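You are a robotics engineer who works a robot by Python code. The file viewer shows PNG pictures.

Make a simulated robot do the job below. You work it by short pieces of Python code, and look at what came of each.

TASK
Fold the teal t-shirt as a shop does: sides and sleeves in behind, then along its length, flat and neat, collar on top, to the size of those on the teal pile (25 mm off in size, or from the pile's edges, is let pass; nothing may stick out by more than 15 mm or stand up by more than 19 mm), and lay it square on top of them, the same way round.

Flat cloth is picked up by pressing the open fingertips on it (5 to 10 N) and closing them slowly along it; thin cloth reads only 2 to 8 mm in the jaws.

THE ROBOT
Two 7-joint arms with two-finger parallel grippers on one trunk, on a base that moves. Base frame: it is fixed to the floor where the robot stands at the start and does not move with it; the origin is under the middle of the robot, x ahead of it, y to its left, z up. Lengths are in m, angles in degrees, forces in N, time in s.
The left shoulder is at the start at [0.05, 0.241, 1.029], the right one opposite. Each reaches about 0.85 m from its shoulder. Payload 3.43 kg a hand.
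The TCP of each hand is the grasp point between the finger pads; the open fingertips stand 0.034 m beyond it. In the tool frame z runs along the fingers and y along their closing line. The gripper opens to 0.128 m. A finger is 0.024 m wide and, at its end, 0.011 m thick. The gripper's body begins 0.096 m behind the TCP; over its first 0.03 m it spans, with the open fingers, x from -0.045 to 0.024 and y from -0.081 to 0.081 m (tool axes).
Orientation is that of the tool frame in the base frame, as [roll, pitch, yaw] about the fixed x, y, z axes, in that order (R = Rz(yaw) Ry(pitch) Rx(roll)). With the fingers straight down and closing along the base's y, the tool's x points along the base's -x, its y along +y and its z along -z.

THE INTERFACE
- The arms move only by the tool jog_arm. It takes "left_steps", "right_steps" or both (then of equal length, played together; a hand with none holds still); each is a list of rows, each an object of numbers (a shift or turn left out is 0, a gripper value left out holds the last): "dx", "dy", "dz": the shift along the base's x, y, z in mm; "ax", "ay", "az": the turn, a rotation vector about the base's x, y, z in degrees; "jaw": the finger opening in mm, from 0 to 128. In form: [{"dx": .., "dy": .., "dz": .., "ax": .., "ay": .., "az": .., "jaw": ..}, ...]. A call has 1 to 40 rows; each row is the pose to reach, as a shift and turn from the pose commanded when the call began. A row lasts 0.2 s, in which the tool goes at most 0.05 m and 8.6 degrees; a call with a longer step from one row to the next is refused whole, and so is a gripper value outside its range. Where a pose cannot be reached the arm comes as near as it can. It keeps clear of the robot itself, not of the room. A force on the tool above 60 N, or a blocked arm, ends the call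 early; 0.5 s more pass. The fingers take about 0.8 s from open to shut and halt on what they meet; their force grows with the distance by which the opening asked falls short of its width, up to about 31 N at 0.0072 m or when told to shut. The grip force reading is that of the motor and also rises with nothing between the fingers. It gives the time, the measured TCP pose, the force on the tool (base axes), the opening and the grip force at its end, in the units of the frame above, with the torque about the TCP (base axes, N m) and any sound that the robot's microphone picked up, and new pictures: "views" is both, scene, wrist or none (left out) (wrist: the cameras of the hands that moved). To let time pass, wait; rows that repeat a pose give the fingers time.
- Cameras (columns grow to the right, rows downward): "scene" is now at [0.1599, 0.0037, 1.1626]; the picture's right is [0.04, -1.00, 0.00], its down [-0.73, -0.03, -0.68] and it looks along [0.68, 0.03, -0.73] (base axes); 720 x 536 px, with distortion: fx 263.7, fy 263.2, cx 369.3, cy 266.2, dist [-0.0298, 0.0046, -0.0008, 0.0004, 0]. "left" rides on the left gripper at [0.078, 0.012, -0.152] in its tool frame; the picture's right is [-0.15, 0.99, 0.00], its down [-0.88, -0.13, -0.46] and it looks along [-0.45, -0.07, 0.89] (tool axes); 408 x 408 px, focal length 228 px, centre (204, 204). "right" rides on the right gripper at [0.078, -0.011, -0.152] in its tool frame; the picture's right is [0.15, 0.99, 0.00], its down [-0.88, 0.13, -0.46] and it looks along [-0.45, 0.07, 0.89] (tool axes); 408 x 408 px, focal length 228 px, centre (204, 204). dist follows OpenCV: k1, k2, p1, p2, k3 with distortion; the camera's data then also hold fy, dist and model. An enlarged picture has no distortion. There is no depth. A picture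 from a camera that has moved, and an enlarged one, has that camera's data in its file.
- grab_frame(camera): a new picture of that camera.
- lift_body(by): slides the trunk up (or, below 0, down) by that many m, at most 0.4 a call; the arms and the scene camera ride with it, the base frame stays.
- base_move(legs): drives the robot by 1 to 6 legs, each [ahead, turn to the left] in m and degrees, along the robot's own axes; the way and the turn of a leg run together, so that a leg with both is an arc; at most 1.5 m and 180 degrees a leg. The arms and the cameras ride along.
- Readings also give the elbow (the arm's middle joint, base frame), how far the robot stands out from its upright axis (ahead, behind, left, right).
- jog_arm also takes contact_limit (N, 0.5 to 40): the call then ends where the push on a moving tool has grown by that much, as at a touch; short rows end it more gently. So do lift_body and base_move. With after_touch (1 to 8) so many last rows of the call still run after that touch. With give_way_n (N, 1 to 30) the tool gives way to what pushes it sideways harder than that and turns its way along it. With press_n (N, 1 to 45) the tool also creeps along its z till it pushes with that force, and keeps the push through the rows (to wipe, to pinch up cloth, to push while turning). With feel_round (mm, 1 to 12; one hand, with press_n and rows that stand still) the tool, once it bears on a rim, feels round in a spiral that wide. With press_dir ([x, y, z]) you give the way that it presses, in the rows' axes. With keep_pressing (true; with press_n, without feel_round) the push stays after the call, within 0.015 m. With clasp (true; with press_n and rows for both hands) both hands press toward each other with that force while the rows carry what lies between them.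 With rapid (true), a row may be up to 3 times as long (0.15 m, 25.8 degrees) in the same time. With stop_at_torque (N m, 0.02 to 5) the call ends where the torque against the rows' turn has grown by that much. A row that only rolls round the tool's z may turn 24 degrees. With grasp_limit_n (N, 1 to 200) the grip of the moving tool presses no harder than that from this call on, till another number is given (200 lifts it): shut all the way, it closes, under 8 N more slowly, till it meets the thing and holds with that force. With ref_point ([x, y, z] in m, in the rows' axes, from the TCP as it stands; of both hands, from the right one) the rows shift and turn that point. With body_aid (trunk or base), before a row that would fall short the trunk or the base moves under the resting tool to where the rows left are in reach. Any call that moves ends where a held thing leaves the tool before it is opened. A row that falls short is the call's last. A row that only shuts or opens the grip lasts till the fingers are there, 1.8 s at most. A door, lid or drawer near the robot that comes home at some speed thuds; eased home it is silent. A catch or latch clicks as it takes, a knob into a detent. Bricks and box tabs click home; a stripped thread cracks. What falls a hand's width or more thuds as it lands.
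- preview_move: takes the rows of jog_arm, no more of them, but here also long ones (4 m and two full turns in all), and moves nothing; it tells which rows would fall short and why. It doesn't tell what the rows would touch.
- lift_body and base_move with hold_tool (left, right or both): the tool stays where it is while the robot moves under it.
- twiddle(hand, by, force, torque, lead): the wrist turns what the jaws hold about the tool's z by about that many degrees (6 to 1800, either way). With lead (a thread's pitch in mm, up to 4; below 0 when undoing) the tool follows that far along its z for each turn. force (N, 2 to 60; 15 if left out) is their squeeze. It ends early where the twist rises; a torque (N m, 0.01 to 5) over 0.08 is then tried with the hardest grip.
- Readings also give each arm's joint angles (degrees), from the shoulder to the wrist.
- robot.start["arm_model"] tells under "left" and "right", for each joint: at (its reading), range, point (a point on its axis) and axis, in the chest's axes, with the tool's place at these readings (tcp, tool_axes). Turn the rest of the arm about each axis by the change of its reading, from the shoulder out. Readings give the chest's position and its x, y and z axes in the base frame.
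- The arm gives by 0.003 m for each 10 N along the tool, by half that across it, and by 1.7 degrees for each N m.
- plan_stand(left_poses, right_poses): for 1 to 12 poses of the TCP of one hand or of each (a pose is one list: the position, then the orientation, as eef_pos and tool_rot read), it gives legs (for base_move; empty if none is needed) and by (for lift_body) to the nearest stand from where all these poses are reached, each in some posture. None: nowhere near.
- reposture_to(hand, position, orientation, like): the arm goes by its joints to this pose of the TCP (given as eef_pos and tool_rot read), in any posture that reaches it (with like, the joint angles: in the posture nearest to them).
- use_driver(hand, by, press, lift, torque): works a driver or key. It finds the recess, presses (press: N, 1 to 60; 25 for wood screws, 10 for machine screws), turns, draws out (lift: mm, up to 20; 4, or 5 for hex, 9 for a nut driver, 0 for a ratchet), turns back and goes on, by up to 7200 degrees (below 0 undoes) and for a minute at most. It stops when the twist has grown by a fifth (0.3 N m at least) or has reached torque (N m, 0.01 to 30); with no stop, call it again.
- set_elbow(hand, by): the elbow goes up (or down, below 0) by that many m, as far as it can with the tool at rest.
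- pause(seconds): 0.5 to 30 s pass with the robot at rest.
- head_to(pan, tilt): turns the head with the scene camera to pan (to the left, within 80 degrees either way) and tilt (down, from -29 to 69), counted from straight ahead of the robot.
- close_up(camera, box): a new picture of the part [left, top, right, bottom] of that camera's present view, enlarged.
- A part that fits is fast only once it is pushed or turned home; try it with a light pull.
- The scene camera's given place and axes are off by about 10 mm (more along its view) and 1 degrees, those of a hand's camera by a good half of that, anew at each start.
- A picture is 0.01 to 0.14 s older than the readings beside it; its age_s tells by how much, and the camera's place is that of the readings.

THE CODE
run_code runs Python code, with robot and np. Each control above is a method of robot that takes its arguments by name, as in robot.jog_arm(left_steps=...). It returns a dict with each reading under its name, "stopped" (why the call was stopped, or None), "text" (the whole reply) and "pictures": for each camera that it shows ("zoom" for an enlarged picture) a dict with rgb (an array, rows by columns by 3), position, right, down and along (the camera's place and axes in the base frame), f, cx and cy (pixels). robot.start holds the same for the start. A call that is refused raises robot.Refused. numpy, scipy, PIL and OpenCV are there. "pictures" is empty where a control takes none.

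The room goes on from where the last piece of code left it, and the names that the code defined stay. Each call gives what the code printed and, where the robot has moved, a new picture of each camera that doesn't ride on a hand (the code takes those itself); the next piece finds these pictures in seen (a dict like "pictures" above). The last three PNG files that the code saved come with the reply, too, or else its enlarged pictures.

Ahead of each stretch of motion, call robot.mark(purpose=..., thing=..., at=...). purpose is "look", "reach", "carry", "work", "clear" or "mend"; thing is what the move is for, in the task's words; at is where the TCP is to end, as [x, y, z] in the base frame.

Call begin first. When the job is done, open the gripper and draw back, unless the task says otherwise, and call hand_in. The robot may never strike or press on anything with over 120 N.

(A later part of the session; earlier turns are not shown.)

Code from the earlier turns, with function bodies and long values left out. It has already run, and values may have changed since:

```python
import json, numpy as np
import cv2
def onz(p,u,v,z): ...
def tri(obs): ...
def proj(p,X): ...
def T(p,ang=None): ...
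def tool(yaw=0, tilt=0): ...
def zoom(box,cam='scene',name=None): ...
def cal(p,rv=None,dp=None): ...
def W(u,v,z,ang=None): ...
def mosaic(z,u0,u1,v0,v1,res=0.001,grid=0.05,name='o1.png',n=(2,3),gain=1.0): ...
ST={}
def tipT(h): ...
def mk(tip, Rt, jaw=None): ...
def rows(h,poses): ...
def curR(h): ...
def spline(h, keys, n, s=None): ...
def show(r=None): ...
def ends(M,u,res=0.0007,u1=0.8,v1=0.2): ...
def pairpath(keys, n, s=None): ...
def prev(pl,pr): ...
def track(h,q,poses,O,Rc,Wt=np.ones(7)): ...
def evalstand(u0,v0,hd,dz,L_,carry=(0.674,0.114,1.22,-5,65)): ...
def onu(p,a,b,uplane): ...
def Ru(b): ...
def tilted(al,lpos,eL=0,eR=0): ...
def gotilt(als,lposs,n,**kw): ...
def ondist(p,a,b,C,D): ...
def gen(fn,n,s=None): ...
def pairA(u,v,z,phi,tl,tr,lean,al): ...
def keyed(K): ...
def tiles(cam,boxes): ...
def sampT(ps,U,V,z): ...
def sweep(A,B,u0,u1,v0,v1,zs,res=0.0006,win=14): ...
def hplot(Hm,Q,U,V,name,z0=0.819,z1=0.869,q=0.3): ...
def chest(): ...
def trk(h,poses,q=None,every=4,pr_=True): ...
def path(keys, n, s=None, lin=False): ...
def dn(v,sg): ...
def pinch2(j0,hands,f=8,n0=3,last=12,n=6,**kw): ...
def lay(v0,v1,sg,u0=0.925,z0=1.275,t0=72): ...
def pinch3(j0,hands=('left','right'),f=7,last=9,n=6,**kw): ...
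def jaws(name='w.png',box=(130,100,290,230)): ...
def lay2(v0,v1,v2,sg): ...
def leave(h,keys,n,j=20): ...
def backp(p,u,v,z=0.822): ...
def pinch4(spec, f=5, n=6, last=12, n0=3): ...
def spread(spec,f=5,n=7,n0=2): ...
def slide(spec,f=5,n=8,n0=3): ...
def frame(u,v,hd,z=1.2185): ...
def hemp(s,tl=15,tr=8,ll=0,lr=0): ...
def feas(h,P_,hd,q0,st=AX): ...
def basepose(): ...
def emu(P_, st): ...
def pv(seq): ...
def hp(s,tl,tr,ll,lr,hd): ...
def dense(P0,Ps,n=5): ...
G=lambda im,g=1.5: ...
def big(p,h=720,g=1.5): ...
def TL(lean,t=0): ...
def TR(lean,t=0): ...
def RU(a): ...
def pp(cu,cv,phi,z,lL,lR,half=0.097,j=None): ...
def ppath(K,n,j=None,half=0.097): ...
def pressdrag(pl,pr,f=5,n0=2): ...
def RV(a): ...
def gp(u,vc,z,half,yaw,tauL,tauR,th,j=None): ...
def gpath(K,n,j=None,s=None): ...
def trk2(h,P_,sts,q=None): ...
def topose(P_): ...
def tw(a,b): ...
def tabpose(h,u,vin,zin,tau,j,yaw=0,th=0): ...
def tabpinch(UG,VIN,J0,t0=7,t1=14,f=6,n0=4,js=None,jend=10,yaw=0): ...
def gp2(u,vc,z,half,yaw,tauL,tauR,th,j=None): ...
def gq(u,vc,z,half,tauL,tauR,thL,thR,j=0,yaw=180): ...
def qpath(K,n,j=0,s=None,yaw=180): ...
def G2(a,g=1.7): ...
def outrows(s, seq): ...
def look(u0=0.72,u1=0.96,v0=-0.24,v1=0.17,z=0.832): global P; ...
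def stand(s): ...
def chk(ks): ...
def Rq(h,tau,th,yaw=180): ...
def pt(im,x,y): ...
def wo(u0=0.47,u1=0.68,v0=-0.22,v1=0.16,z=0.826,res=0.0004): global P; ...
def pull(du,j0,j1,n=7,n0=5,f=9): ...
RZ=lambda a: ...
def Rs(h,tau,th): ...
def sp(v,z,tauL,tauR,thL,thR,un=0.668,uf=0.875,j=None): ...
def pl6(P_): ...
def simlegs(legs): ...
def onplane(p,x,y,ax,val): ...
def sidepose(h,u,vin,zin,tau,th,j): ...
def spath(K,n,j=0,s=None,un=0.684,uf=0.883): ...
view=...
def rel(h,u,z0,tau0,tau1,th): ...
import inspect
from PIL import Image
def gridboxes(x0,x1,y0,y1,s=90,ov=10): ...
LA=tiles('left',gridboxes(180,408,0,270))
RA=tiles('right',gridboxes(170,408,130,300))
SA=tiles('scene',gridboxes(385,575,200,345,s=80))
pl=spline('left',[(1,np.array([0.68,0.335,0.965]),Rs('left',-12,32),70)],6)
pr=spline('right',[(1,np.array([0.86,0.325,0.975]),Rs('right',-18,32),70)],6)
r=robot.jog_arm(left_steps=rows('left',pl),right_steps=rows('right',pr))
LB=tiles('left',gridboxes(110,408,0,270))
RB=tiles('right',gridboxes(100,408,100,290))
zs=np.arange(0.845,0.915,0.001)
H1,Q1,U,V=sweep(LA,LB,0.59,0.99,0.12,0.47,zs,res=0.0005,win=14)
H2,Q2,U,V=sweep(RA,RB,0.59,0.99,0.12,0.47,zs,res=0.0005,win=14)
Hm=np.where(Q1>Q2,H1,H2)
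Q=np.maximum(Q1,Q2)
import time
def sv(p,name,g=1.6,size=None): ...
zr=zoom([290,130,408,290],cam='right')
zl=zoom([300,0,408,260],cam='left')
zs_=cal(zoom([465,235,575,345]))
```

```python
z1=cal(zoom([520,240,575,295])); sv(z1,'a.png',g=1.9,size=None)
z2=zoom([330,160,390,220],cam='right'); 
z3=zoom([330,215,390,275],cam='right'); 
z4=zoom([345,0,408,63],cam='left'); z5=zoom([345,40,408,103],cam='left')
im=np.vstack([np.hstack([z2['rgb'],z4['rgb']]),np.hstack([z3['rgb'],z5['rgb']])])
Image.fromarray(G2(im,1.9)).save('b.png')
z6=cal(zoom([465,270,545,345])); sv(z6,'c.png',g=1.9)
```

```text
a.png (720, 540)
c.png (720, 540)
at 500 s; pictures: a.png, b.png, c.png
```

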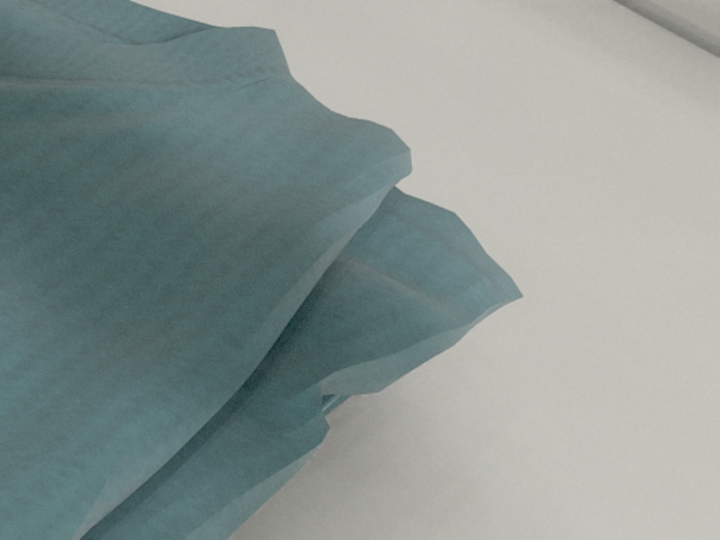

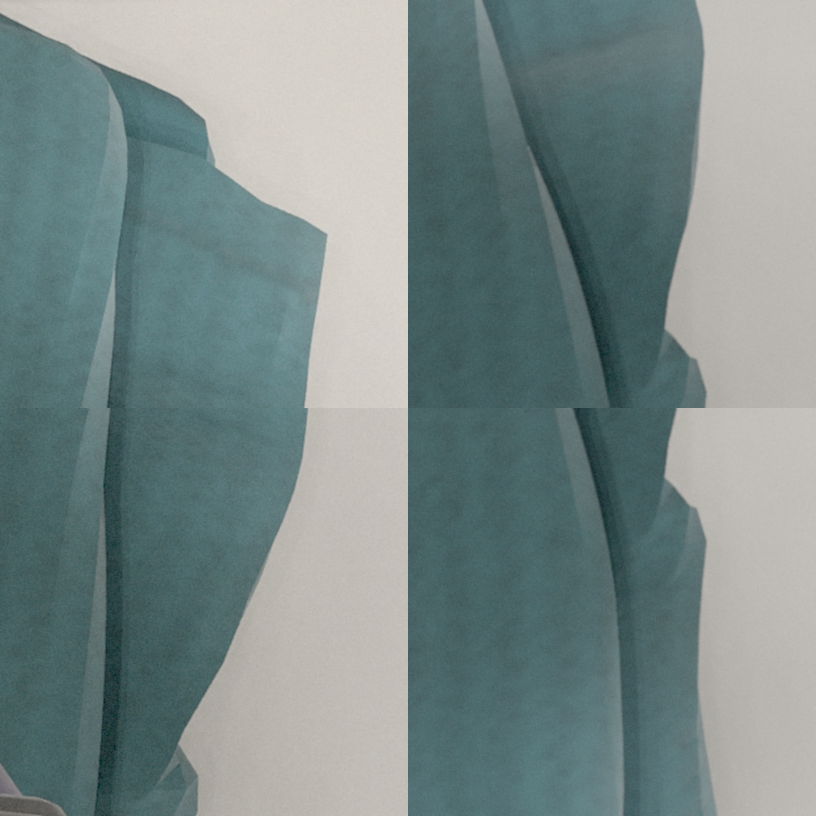

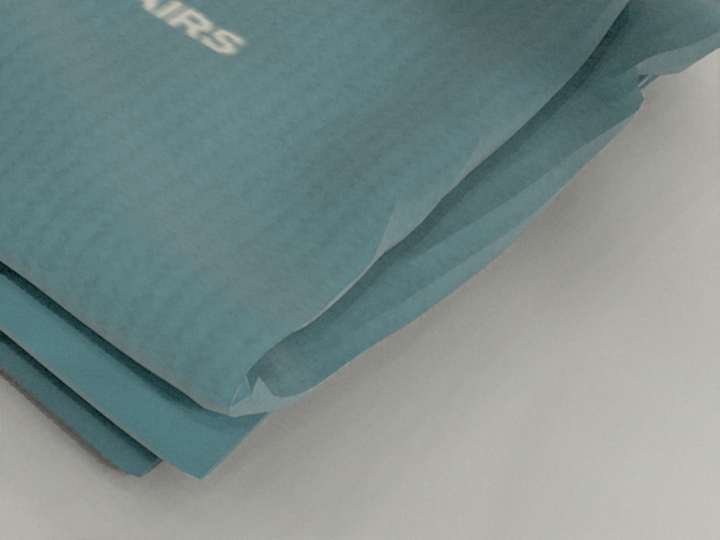

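```python
def tt(obs,n):
    X,e=tri(obs); print(n,T(X).round(4),e)
tt([(z1,523,296),(z2,327,235)],'hem corner')
tt([(z1,322,398),(z4,257,332),(z3,178,342)],'kink')
tt([(z1,328,430),(z4,297,390)],'kink2')
tt([(z1,411,152),(z2,112,85)],'top shoulder')
tt([(z1,455,213),(z2,205,160)],'hem far')
LC=tiles('left',gridboxes(130,408,0,270)); RC=tiles('right',gridboxes(130,408,110,290))
def orthoT(ps,z,u0,u1,v0,v1,res=0.0005):
    V,U=np.meshgrid(np.arange(v1,v0,-res),np.arange(u1,u0,-res)); Wq=W(U,V,z); out=np.zeros(U.shape+(3,),np.uint8); best=np.full(U.shape,-1.)
    for p in ps:
        uv=proj(p,Wq).astype(np.float32); H,Wd=p['rgb'].shape[:2]
        mg=np.minimum(np.minimum(uv[...,0],Wd-1-uv[...,0]),np.minimum(uv[...,1],H-1-uv[...,1]))
        s_=cv2.remap(p['rgb'],uv[...,0],uv[...,1],cv2.INTER_LINEAR); k=(mg>best)&(mg>1); out[k]=s_[k]; best[k]=mg[k]
    im=G2(out,1.8); ov=im.copy()
    for g in np.arange(np.ceil(u0/.05)*.05,u1,.05):
        r_=int(round((u1-g)/res)); cv2.line(ov,(0,r_),(im.shape[1],r_),(255,255,0),1)
        for a in(im,ov): cv2.putText(a,f'{g:.2f}',(2,r_-2),0,0.4,(255,0,0),1)
    for g in np.arange(np.ceil(v0/.05)*.05,v1,.05):
        c_=int(round((v1-g)/res)); cv2.line(ov,(c_,0),(c_,im.shape[0]),(255,255,0),1)
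        for a in(im,ov): cv2.putText(a,f'{g:.2f}',(c_+2,12),0,0.4,(255,0,0),1)
    return cv2.addWeighted(im,0.75,ov,0.25,0)
Image.fromarray(orthoT(LC,0.875,0.58,1.0,0.1,0.48)).save('a.png')
Image.fromarray(orthoT(RC,0.862,0.78,1.0,0.1,0.48)).save('b.png')
print(T(np.array(LC[0]['position'])),T(np.array(RC[0]['position'])),T(np.array(z1['position'])))
```

```text
hem corner [0.9231 0.1423 0.8605] [0.0021, 0.0021]
kink [0.8328 0.1525 0.8749] [0.0037, 0.0025, 0.0013]
kink2 [0.8196 0.1477 0.8778] [0.0018, 0.0018]
top shoulder [0.9389 0.1846 0.8685] [0.002, 0.002]
hem far [0.9296 0.1665 0.8664] [0.0023, 0.0023]
[0.65115678 0.28520501 1.1582    ] [0.82954595 0.27641731 1.1695    ] [0.26820167 0.09700221 1.33979023]
at 500 s; pictures: a.png, b.png
```

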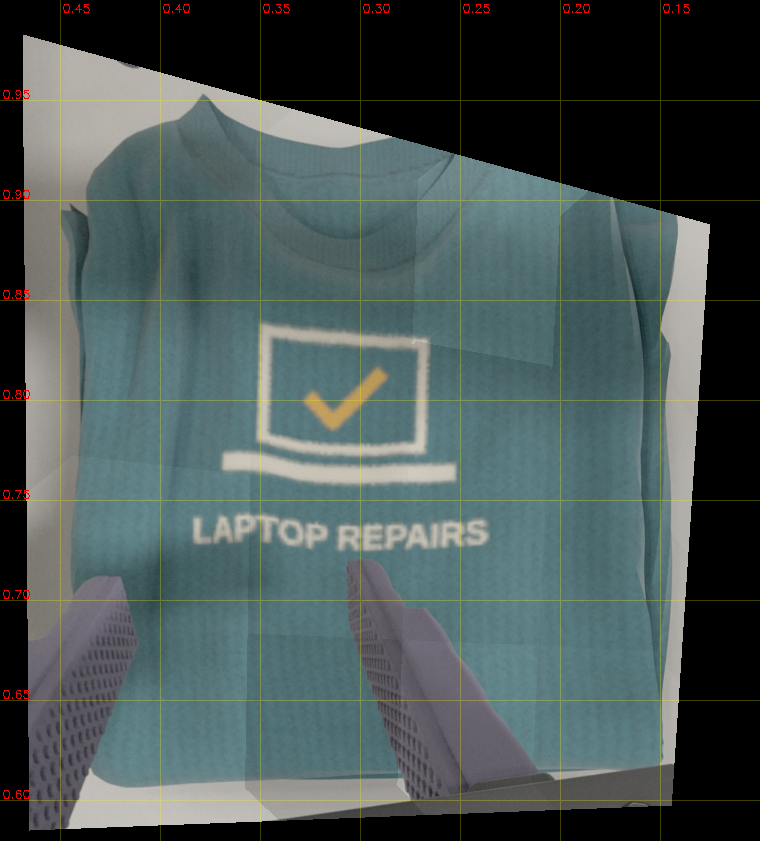

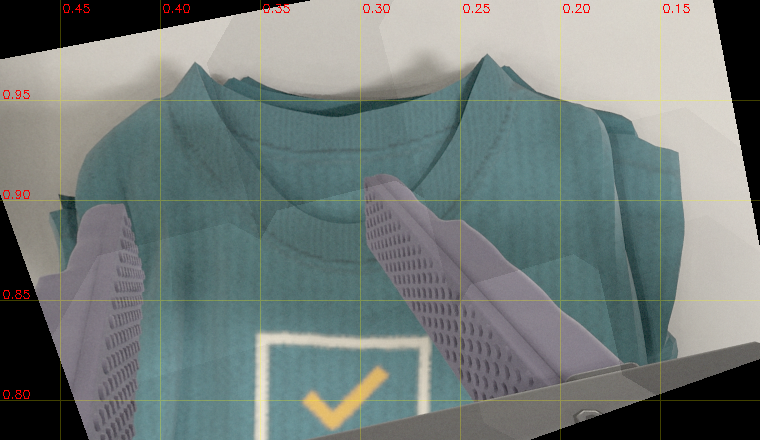

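```python
import os,glob
print(sorted([(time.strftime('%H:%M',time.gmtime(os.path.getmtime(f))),f) for f in glob.glob('*.png')]))
print(os.getcwd())
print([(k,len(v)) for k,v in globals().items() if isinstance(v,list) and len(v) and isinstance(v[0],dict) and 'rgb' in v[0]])
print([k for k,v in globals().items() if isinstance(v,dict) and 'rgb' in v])
Image.fromarray(orthoT(RA,0.865,0.84,0.99,0.36,0.48,res=0.0002)).save('a.png')
Image.fromarray(orthoT(LA,0.88,0.58,0.95,0.30,0.48,res=0.0004)).save('b.png')
```

```text
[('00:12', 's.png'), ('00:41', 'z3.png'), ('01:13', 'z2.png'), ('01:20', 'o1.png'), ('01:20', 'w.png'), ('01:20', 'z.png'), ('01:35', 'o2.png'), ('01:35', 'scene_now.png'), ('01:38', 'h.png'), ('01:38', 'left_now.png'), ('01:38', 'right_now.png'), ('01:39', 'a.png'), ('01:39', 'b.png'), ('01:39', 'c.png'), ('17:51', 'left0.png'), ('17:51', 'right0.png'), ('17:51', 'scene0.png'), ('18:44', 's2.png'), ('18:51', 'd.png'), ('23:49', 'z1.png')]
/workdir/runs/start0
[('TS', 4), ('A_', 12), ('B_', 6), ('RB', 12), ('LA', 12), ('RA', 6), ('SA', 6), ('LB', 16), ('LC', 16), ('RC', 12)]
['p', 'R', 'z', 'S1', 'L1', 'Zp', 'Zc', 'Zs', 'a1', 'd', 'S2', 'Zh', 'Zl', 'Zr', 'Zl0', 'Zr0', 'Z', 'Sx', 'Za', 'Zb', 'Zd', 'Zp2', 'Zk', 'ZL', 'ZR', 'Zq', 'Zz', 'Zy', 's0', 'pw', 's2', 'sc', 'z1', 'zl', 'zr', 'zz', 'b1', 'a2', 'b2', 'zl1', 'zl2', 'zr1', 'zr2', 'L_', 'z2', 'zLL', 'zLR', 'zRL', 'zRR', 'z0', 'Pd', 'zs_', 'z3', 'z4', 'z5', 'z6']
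at 500 s; pictures: a.png, b.png
```

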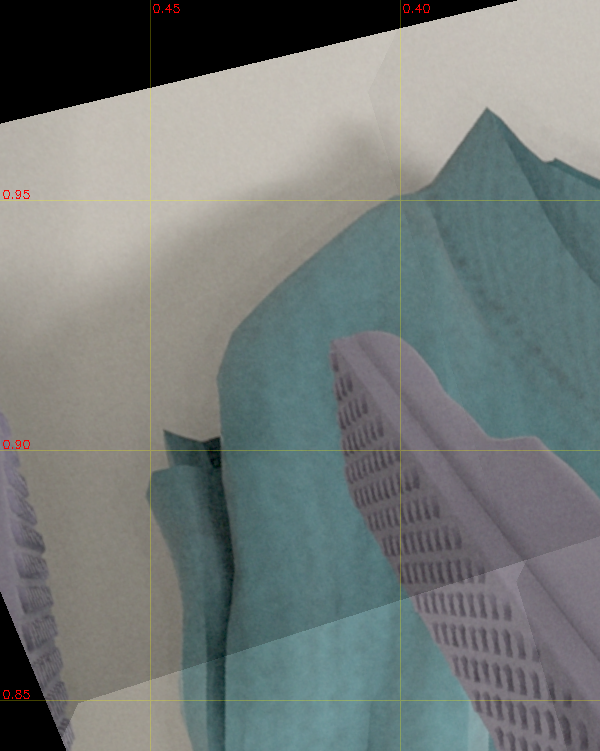

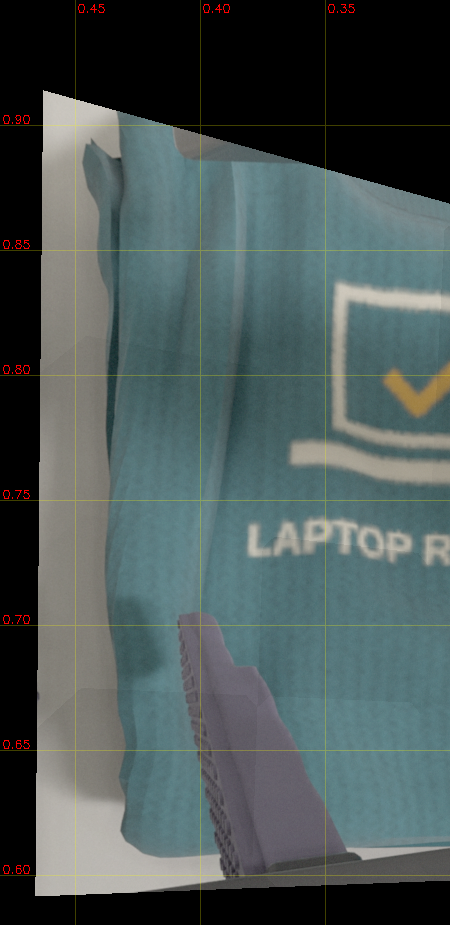

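```python
def outer(u,v,z,tau,th,j):
    Rt=Rs('right',tau,th); d=Rt[:,1]*np.sign(Rt[1,1])
    return np.array([u,v,z])+d*j/2000,Rt
def fing(h='right'):
    Rt=curR(h); d=Rt[:,1]*np.sign(Rt[1,1]); j=ST[h+'_opening']
    print('right-side pad',(tipT(h)-d*j/2).round(4),'left-side pad',(tipT(h)+d*j/2).round(4))
tp,Rt=outer(0.90,0.122,0.895,-18,15,90); print(tp)
pr=spline('right',[(0.55,np.array([0.885,0.225,0.955]),Rs('right',-18,22),82),(1,tp,Rt,90)],9)
tp2,Rt2=outer(0.90,0.165,0.856,-18,15,90)
print(robot.preview_move(right_steps=rows('right',pr+[mk(tp2,Rt2,90)]))['text'])
print([(j['range']) for j in robot.start['arm_model']['right']['joints']] if 'joints' in robot.start['arm_model']['right'] else robot.start['arm_model']['right'])
```

```text
[0.89640092 0.16479754 0.90843194]
every row is in reach
{'at': [133.11, 23.71, -74.65, 92.77, -44.09, 115.17, -94.27], 'range': [[-66.0, 170.0], [-23.0, 147.0], [-147.0, 147.0], [2.0, 144.0], [-164.0, 164.0], [-115.0, 115.0], [-172.0, 172.0]], 'point': [[0.05, -0.1768, 0.0], [0.05, -0.2412, 0.0], [0.1122, -0.2785, 0.0582], [0.2593, -0.3482, 0.2031], [0.2794, -0.2688, 0.2571], [0.2936, -0.0849, 0.3443], [0.2935, -0.0848, 0.2893]], 'axis': [[0.0, -1.0, 0.0], [0.6834, 0.0, -0.7301], [0.6684, -0.4021, 0.6257], [-0.7367, -0.2424, 0.6313], [0.0698, 0.9013, 0.4275], [-0.9971, 0.0757, 0.0031], [-0.0029, 0.0027, -1.0]], 'slides': [False, False, False, False, False, False, False], 'tcp': [0.293, -0.0843, 0.1083], 'tool_axes': [[-1.0, 0.0013, 0.0029], [0.0013, 1.0, 0.0027], [-0.0029, 0.0027, -1.0]]}
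at 500 s; pictures: scene
```

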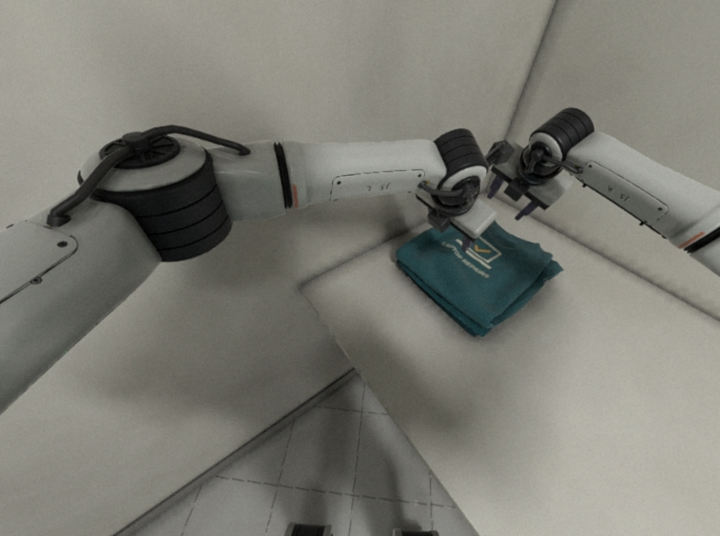

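```python
robot.mark(purpose='reach',thing='teal t-shirt',at=[float(x) for x in pr[-1][0]])
r=robot.jog_arm(right_steps=rows('right',pr)); show(r); fing()
RD=tiles('right',gridboxes(40,340,80,290))
zs=np.arange(0.835,0.90,0.001)
H3,Q3,U,V=sweep(RC,RD,0.80,0.99,0.11,0.36,zs,res=0.0004,win=10)
hplot(H3,Q3,U,V,'h.png',z0=0.84,z1=0.89)
p=robot.grab_frame(camera='right')['pictures']['right']; sv(p,'a.png',size=(816,816))
Image.fromarray(orthoT(RD,0.862,0.80,0.99,0.11,0.36,res=0.0004)).save('b.png')
```

```text
stopped: None
left tip [0.6799 0.3351 0.9647] z [ 0.52  0.21 -0.83] F [ 0.9  3.1 -2.5] open 0.0696 grip 0.1 elbow [0.25 0.35 1.21] [90.0, -8.4, -95.9, 59.3, -110.8, 59.6, 27.6]
right tip [0.8962 0.1646 0.9085] z [ 0.24  0.31 -0.92] F [-4.  10.8  1.3] open 0.0906 grip 0.0 elbow [ 0.68 -0.18  1.15] [65.9, 57.3, -63.1, 73.9, -109.1, 69.8, 62.4]
t 502.3 chest [ 0.161 -0.04   1.216]
right-side pad [0.8999 0.1215 0.8951] left-side pad [0.8924 0.2077 0.922 ]
a.png (816, 816)
at 502 s; pictures: scene, h.png, a.png, b.png
```

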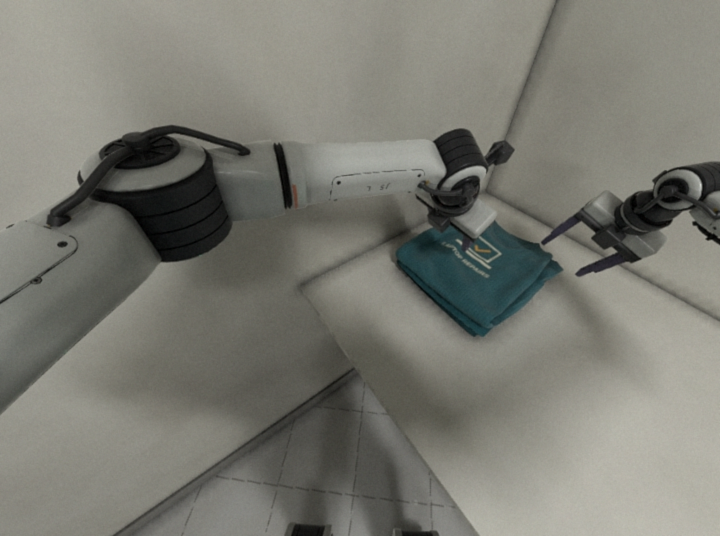

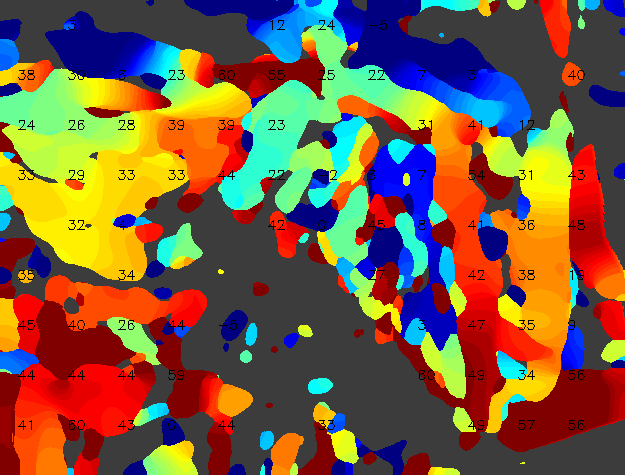

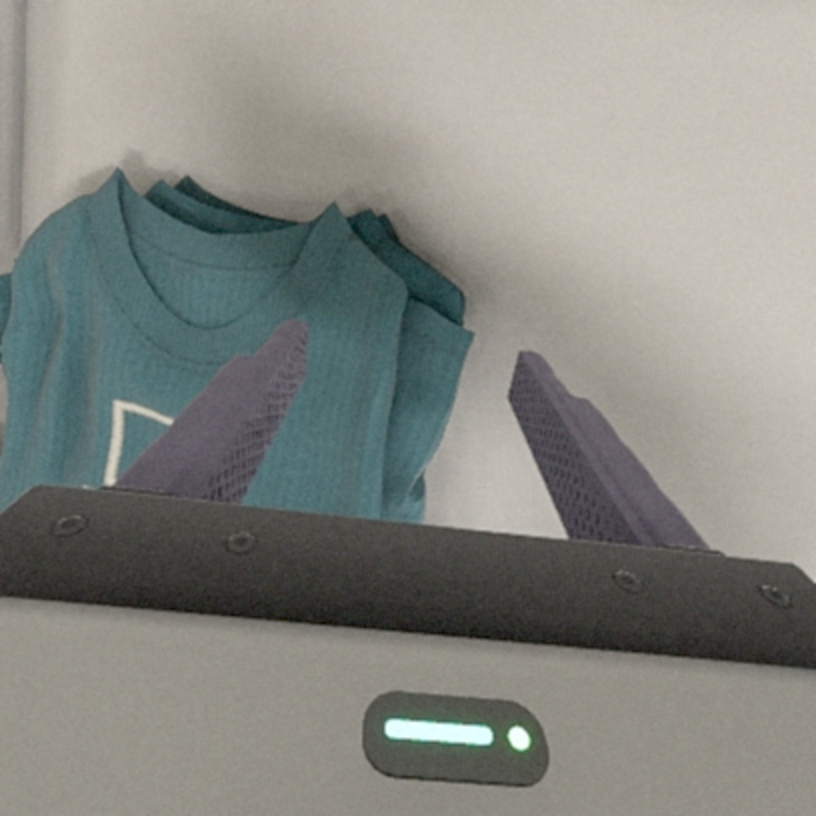

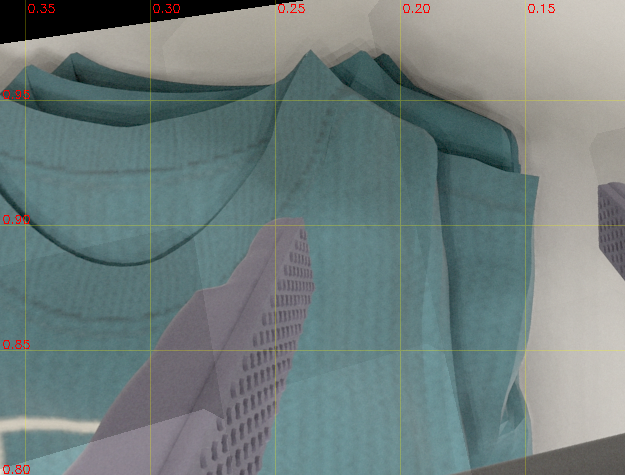

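```python
k1=outer(0.902,0.130,0.862,-18,15,90); k2=outer(0.902,0.145,0.858,-18,15,90); k3=outer(0.902,0.169,0.858,-18,15,90)
pr=spline('right',[(0.4,k1[0],k1[1],90),(0.62,k2[0],k2[1],90),(1,k3[0],k3[1],90)],11)
robot.mark(purpose='work',thing='teal t-shirt',at=[float(x) for x in pr[-1][0]])
r=robot.jog_arm(right_steps=rows('right',pr)); show(r); fing()
def look():
    global RE,LE
    RE=tiles('right',gridboxes(0,330,80,290)); LE=tiles('left',gridboxes(130,408,0,270))
    Image.fromarray(orthoT(RE,0.872,0.80,0.99,0.11,0.48,res=0.0005)).save('b.png')
    Image.fromarray(orthoT(LE,0.875,0.58,0.96,0.11,0.48)).save('a.png')
    z=cal(zoom([480,215,600,335])); sv(z,'c.png',g=1.8)
look()
```

```text
stopped: None
left tip [0.6797 0.3345 0.9648] z [ 0.52  0.21 -0.83] F [ 0.5  2.5 -2.4] open 0.0696 grip 0.0 elbow [0.25 0.35 1.21] [90.1, -8.4, -95.9, 59.4, -110.8, 59.6, 27.7]
right tip [0.8988 0.2116 0.872 ] z [ 0.25  0.3  -0.92] F [-2.6  9.1  3.3] open 0.0906 grip 0.5 elbow [ 0.68 -0.13  1.13] [66.1, 47.2, -64.8, 62.5, -112.4, 66.4, 61.2]
t 504.9 chest [ 0.161 -0.04   1.216]
right-side pad [0.9026 0.1684 0.8588] left-side pad [0.895  0.2547 0.8852]
c.png (720, 540)
at 505 s; pictures: scene, b.png, a.png, c.png
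```

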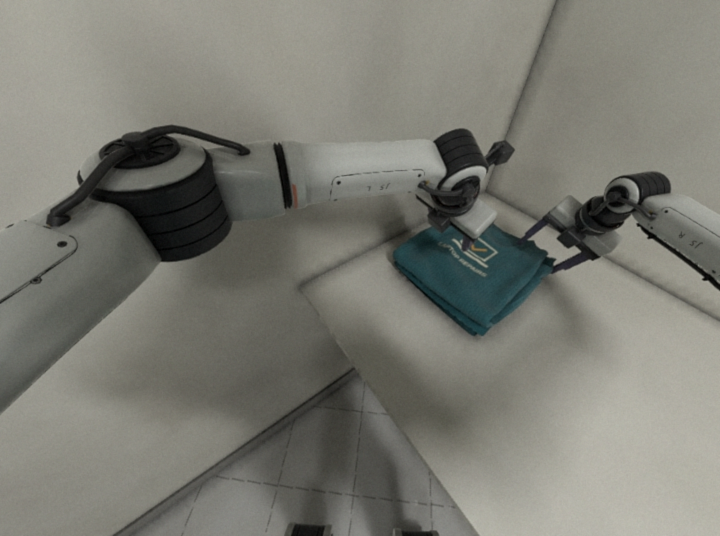

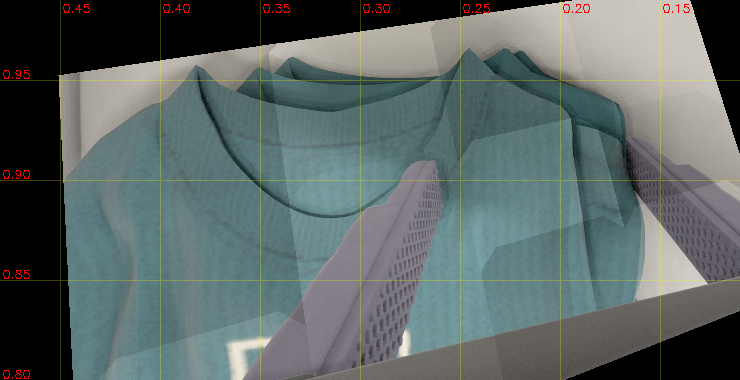

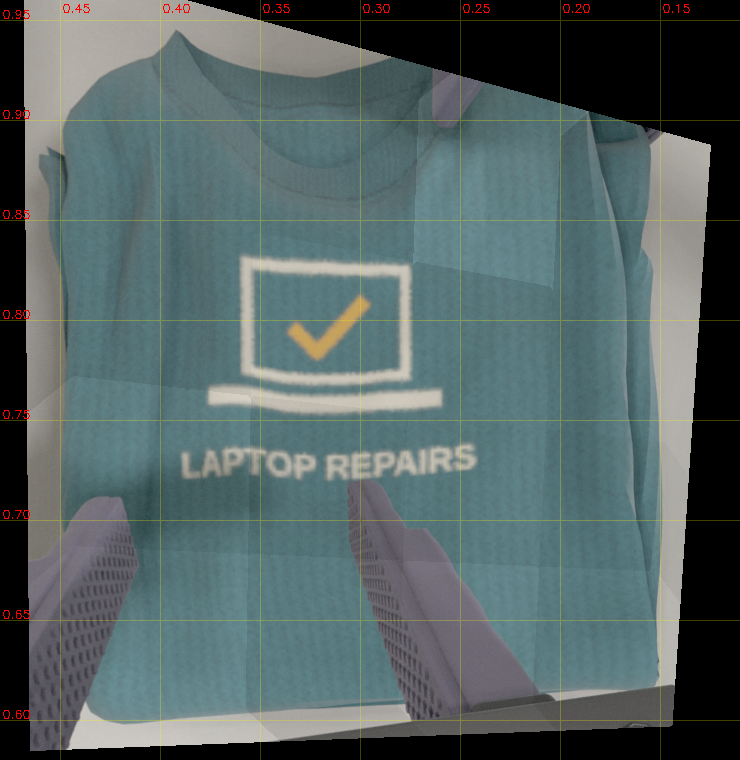

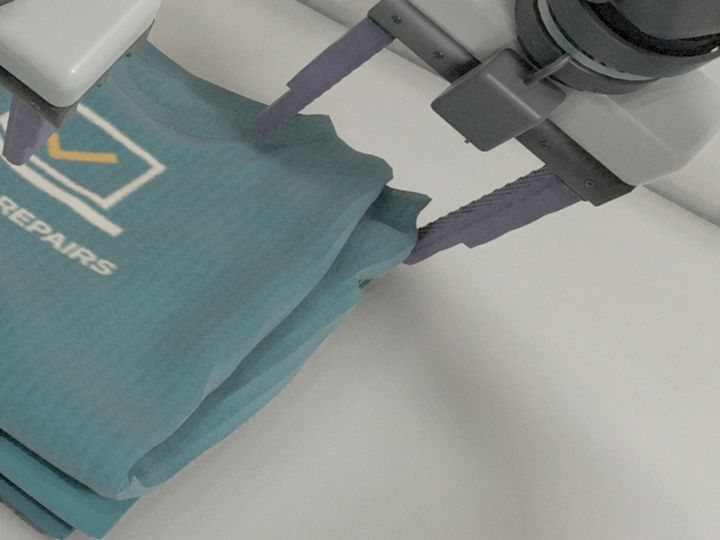

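```python
pr=[mk(*outer(0.902,0.169,0.858,-18,15,j),j) for j in np.linspace(90,46,12)[1:]]; pr.append(pr[-1])
robot.mark(purpose='work',thing='teal t-shirt',at=[float(x) for x in pr[-1][0]])
r=robot.jog_arm(right_steps=rows('right',pr)); show(r); fing()
look()
```

```text
stopped: None
left tip [0.6796 0.3349 0.965 ] z [ 0.52  0.21 -0.83] F [ 0.7  2.3 -1.8] open 0.0696 grip 0.1 elbow [0.25 0.35 1.21] [90.1, -8.4, -95.9, 59.4, -110.8, 59.6, 27.7]
right tip [0.9    0.1919 0.8644] z [ 0.25  0.31 -0.92] F [-3.7 11.2  1.1] open 0.0458 grip 0.5 elbow [ 0.68 -0.15  1.13] [63.6, 50.9, -64.2, 65.9, -111.5, 64.6, 61.5]
t 507.6 chest [ 0.161 -0.04   1.216]
right-side pad [0.9018 0.1701 0.8575] left-side pad [0.8982 0.2136 0.8713]
c.png (720, 540)
at 508 s; pictures: scene, b.png, a.png, c.png
```

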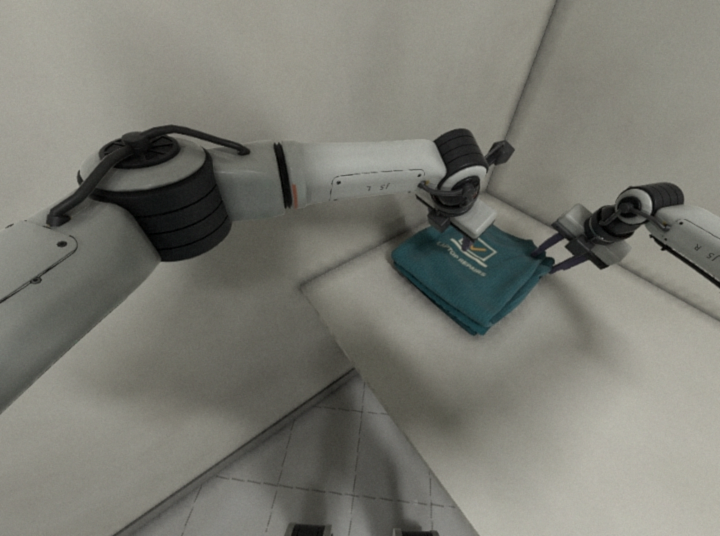

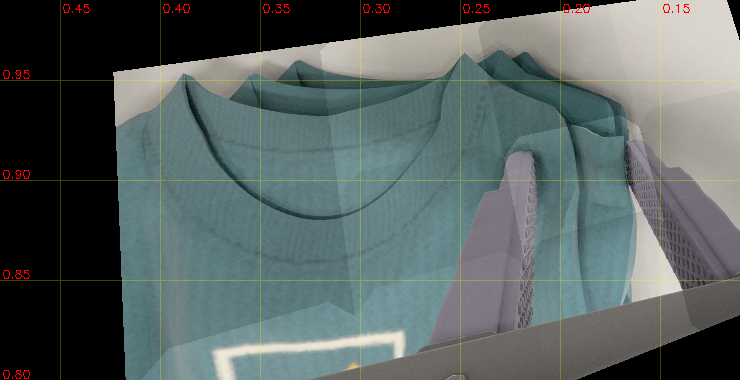

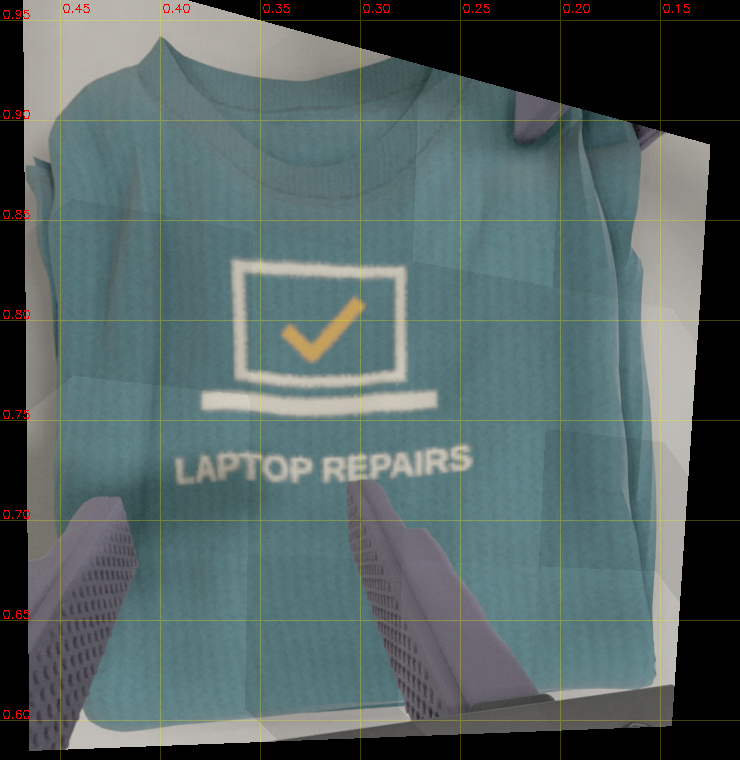

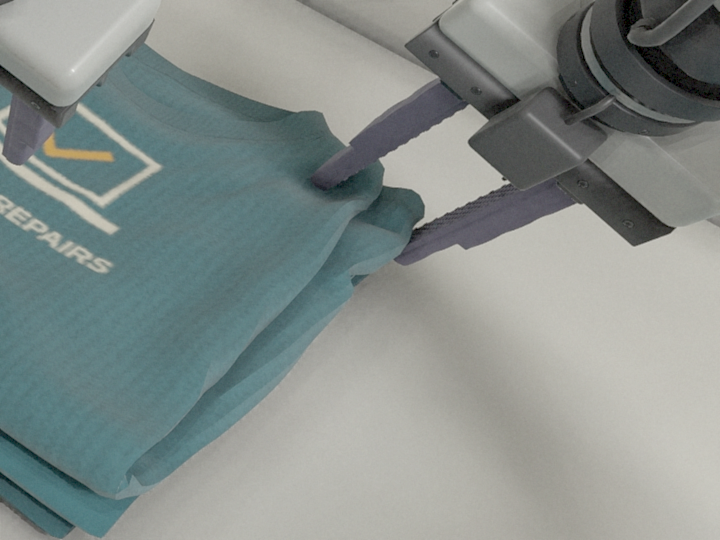

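```python
k1=outer(0.902,0.153,0.874,-27,15,50); k2=outer(0.902,0.158,0.892,-45,15,55)
pr=spline('right',[(0.45,k1[0],k1[1],50),(1,k2[0],k2[1],55)],8)
for th,u in((38,0.77),(42,0.78),(38,0.76)):
    pl=spline('left',[(1,np.array([u,0.375,0.905]),Rs('left',0,th),70)],8)
    print(th,u,robot.preview_move(left_steps=rows('left',pl+[mk((u,0.375,0.872),Rs('left',0,th),70)]))['text'])
print(robot.preview_move(right_steps=rows('right',pr+[mk(*outer(0.902,0.175,0.858,-45,15,55),55),mk(*outer(0.902,0.215,0.858,-45,15,55),55)]))['text'])
```

```text
38 0.77 left hand would fall short: row 5, 6, 7, 8, 9 (row 5: the arm would meet the robot's body; short by 0.014 m and 2.0 degrees; no clear posture reaches the last pose from here; it does with the base 0.1 m ahead and 0.0 to the left and the trunk moved by -0.15; with body_aid the robot looks for a place from which the rows are in reach)
42 0.78 left hand would fall short: row 5, 6, 7, 8, 9 (row 5: the arm would meet the robot's body; short by 0.012 m and 2.0 degrees; no clear posture reaches the last pose from here; it does with the base 0.1 m ahead and 0.0 to the left; with body_aid the robot looks for a place from which the rows are in reach)
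38 0.76 left hand would fall short: row 5, 6, 7, 8, 9 (row 5: the arm would meet the robot's body; short by 0.004 m and 1.0 degrees; no clear posture reaches the last pose from here; it does with the base 0.1 m ahead and 0.0 to the left; with body_aid the robot looks for a place from which the rows are in reach)
every row is in reach
at 508 s; pictures: scene
```

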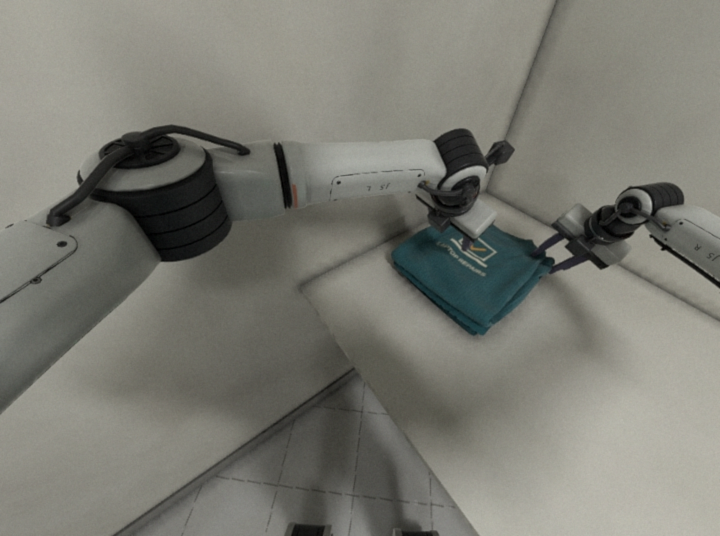

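```python
for th,u,v,j in((38,0.74,0.375,80),(48,0.75,0.375,80),(45,0.74,0.38,90),(35,0.72,0.375,90),(50,0.76,0.385,70)):
    pl=spline('left',[(1,np.array([u,v,0.905]),Rs('left',0,th),j)],8)
    print(th,u,v,robot.preview_move(left_steps=rows('left',pl+[mk((u,v,0.87),Rs('left',0,th),j)]))['text'][:150])
```

```text
38 0.74 0.375 left hand would fall short: row 7, 8, 9 (row 7: the arm would meet the robot's body; short by 0.01 m and 1.0 degrees; no clear posture reaches the las
48 0.75 0.375 left hand would fall short: row 9 (row 9: the arm would meet the robot's body; short by 0.016 m and 0.0 degrees; the last pose is in reach with the tr
45 0.74 0.38 left hand would fall short: row 9 (row 9: the arm would meet the robot's body; short by 0.009 m and 0.0 degrees; the last pose is in reach with the tr
35 0.72 0.375 left hand would fall short: row 8, 9 (row 8: the arm would meet the robot's body; short by 0.005 m and 1.0 degrees; the last pose is in reach with the
50 0.76 0.385 left hand would fall short: row 8, 9 (row 8: the arm would meet the robot's body; short by 0.005 m and 1.0 degrees; the last pose is in reach with the
at 508 s; pictures: scene
```

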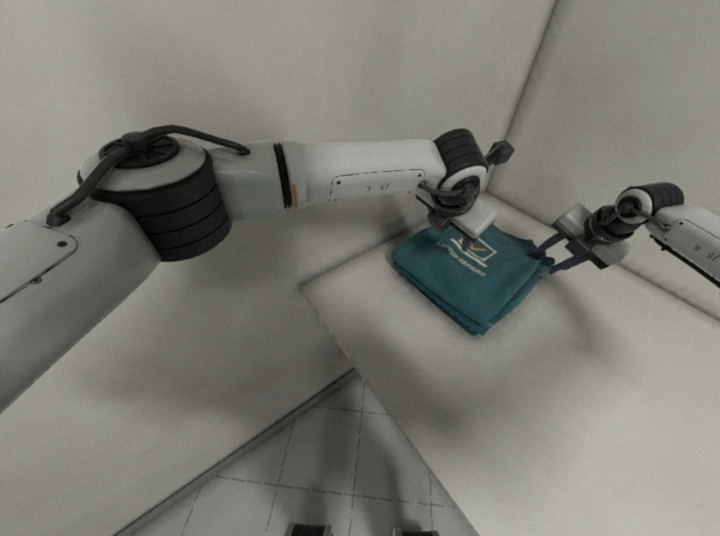

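```python
for th,u,v,j in((44,0.72,0.368,90),(44,0.71,0.368,90),(42,0.70,0.368,90),(40,0.685,0.368,90)):
    pl=spline('left',[(1,np.array([u,v,0.905]),Rs('left',0,th),j)],8)
    t=robot.preview_move(left_steps=rows('left',pl+[mk((u,v,0.868),Rs('left',0,th),j)]))['text']; print(th,u,v,t[:120])
    if t.startswith('every'): break
if t.startswith('every') and prev(pl,pr):
    robot.mark(purpose='mend',thing='teal t-shirt',at=[float(x) for x in pr[-1][0]])
    r=robot.jog_arm(left_steps=rows('left',pl),right_steps=rows('right',pr)); show(r); fing(); look()
```

```text
44 0.72 0.368 every row is in reach
every row is in reach
max step 0.013 5.0
stopped: None
left tip [0.7198 0.368  0.9045] z [ 0.69 -0.   -0.72] F [-1.7  3.  -2.4] open 0.0896 grip 0.1 elbow [0.24 0.35 1.14] [76.3, -6.4, -88.7, 43.4, -100.6, 38.1, -0.6]
right tip [0.8967 0.1773 0.9108] z [ 0.19  0.71 -0.68] F [-1.4 10.6  1.8] open 0.0577 grip 0.1 elbow [ 0.66 -0.25  1.13] [46.3, 67.7, -52.0, 77.3, -82.3, 40.1, 38.5]
t 509.8 chest [ 0.161 -0.04   1.216]
right-side pad [0.9021 0.1569 0.891 ] left-side pad [0.8914 0.1976 0.9305]
c.png (720, 540)
at 510 s; pictures: scene, b.png, a.png, c.png
```

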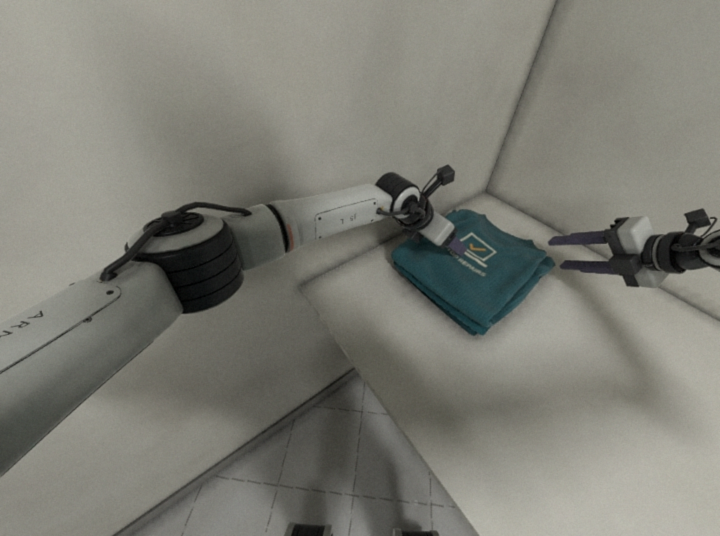

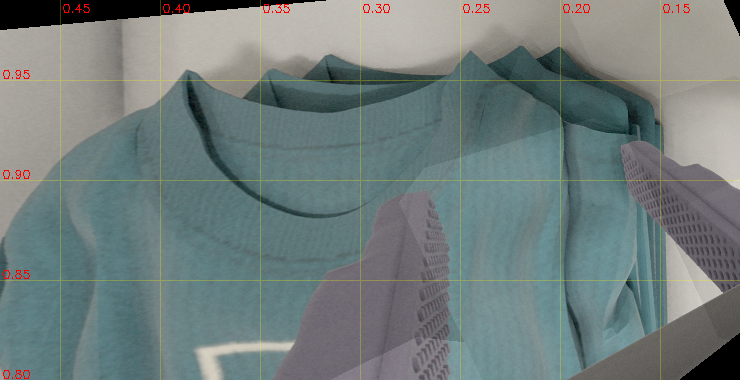

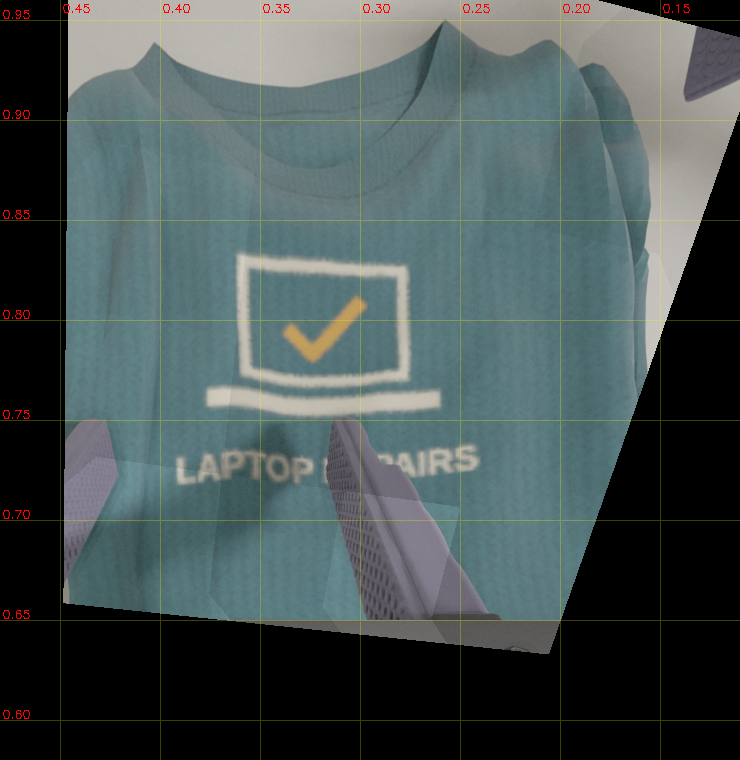

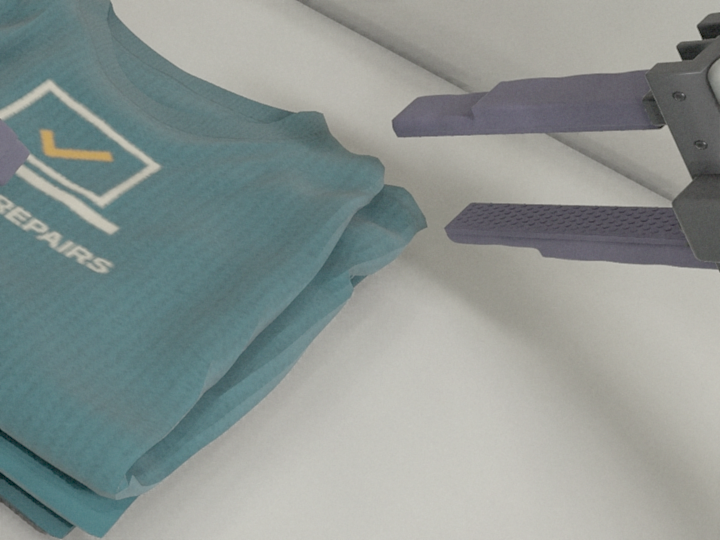

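```python
p=robot.grab_frame(camera='right')['pictures']['right']; sv(p,'a.png',size=(816,816),g=1.8)
zz=[zoom(b,cam='right') for b in ([165,120,240,195],[165,190,240,265])]
Image.fromarray(G2(np.vstack([z['rgb'] for z in zz]),1.9)).resize((612,1224),Image.BICUBIC).save('b.png')
z1=cal(zoom([520,240,575,295])); sv(z1,'c.png',g=1.9)
print(T(np.array(p['position'])))
```

```text
a.png (816, 816)
c.png (720, 540)
[0.93448069 0.0525228  1.066     ]
at 510 s; pictures: a.png, b.png, c.png
```

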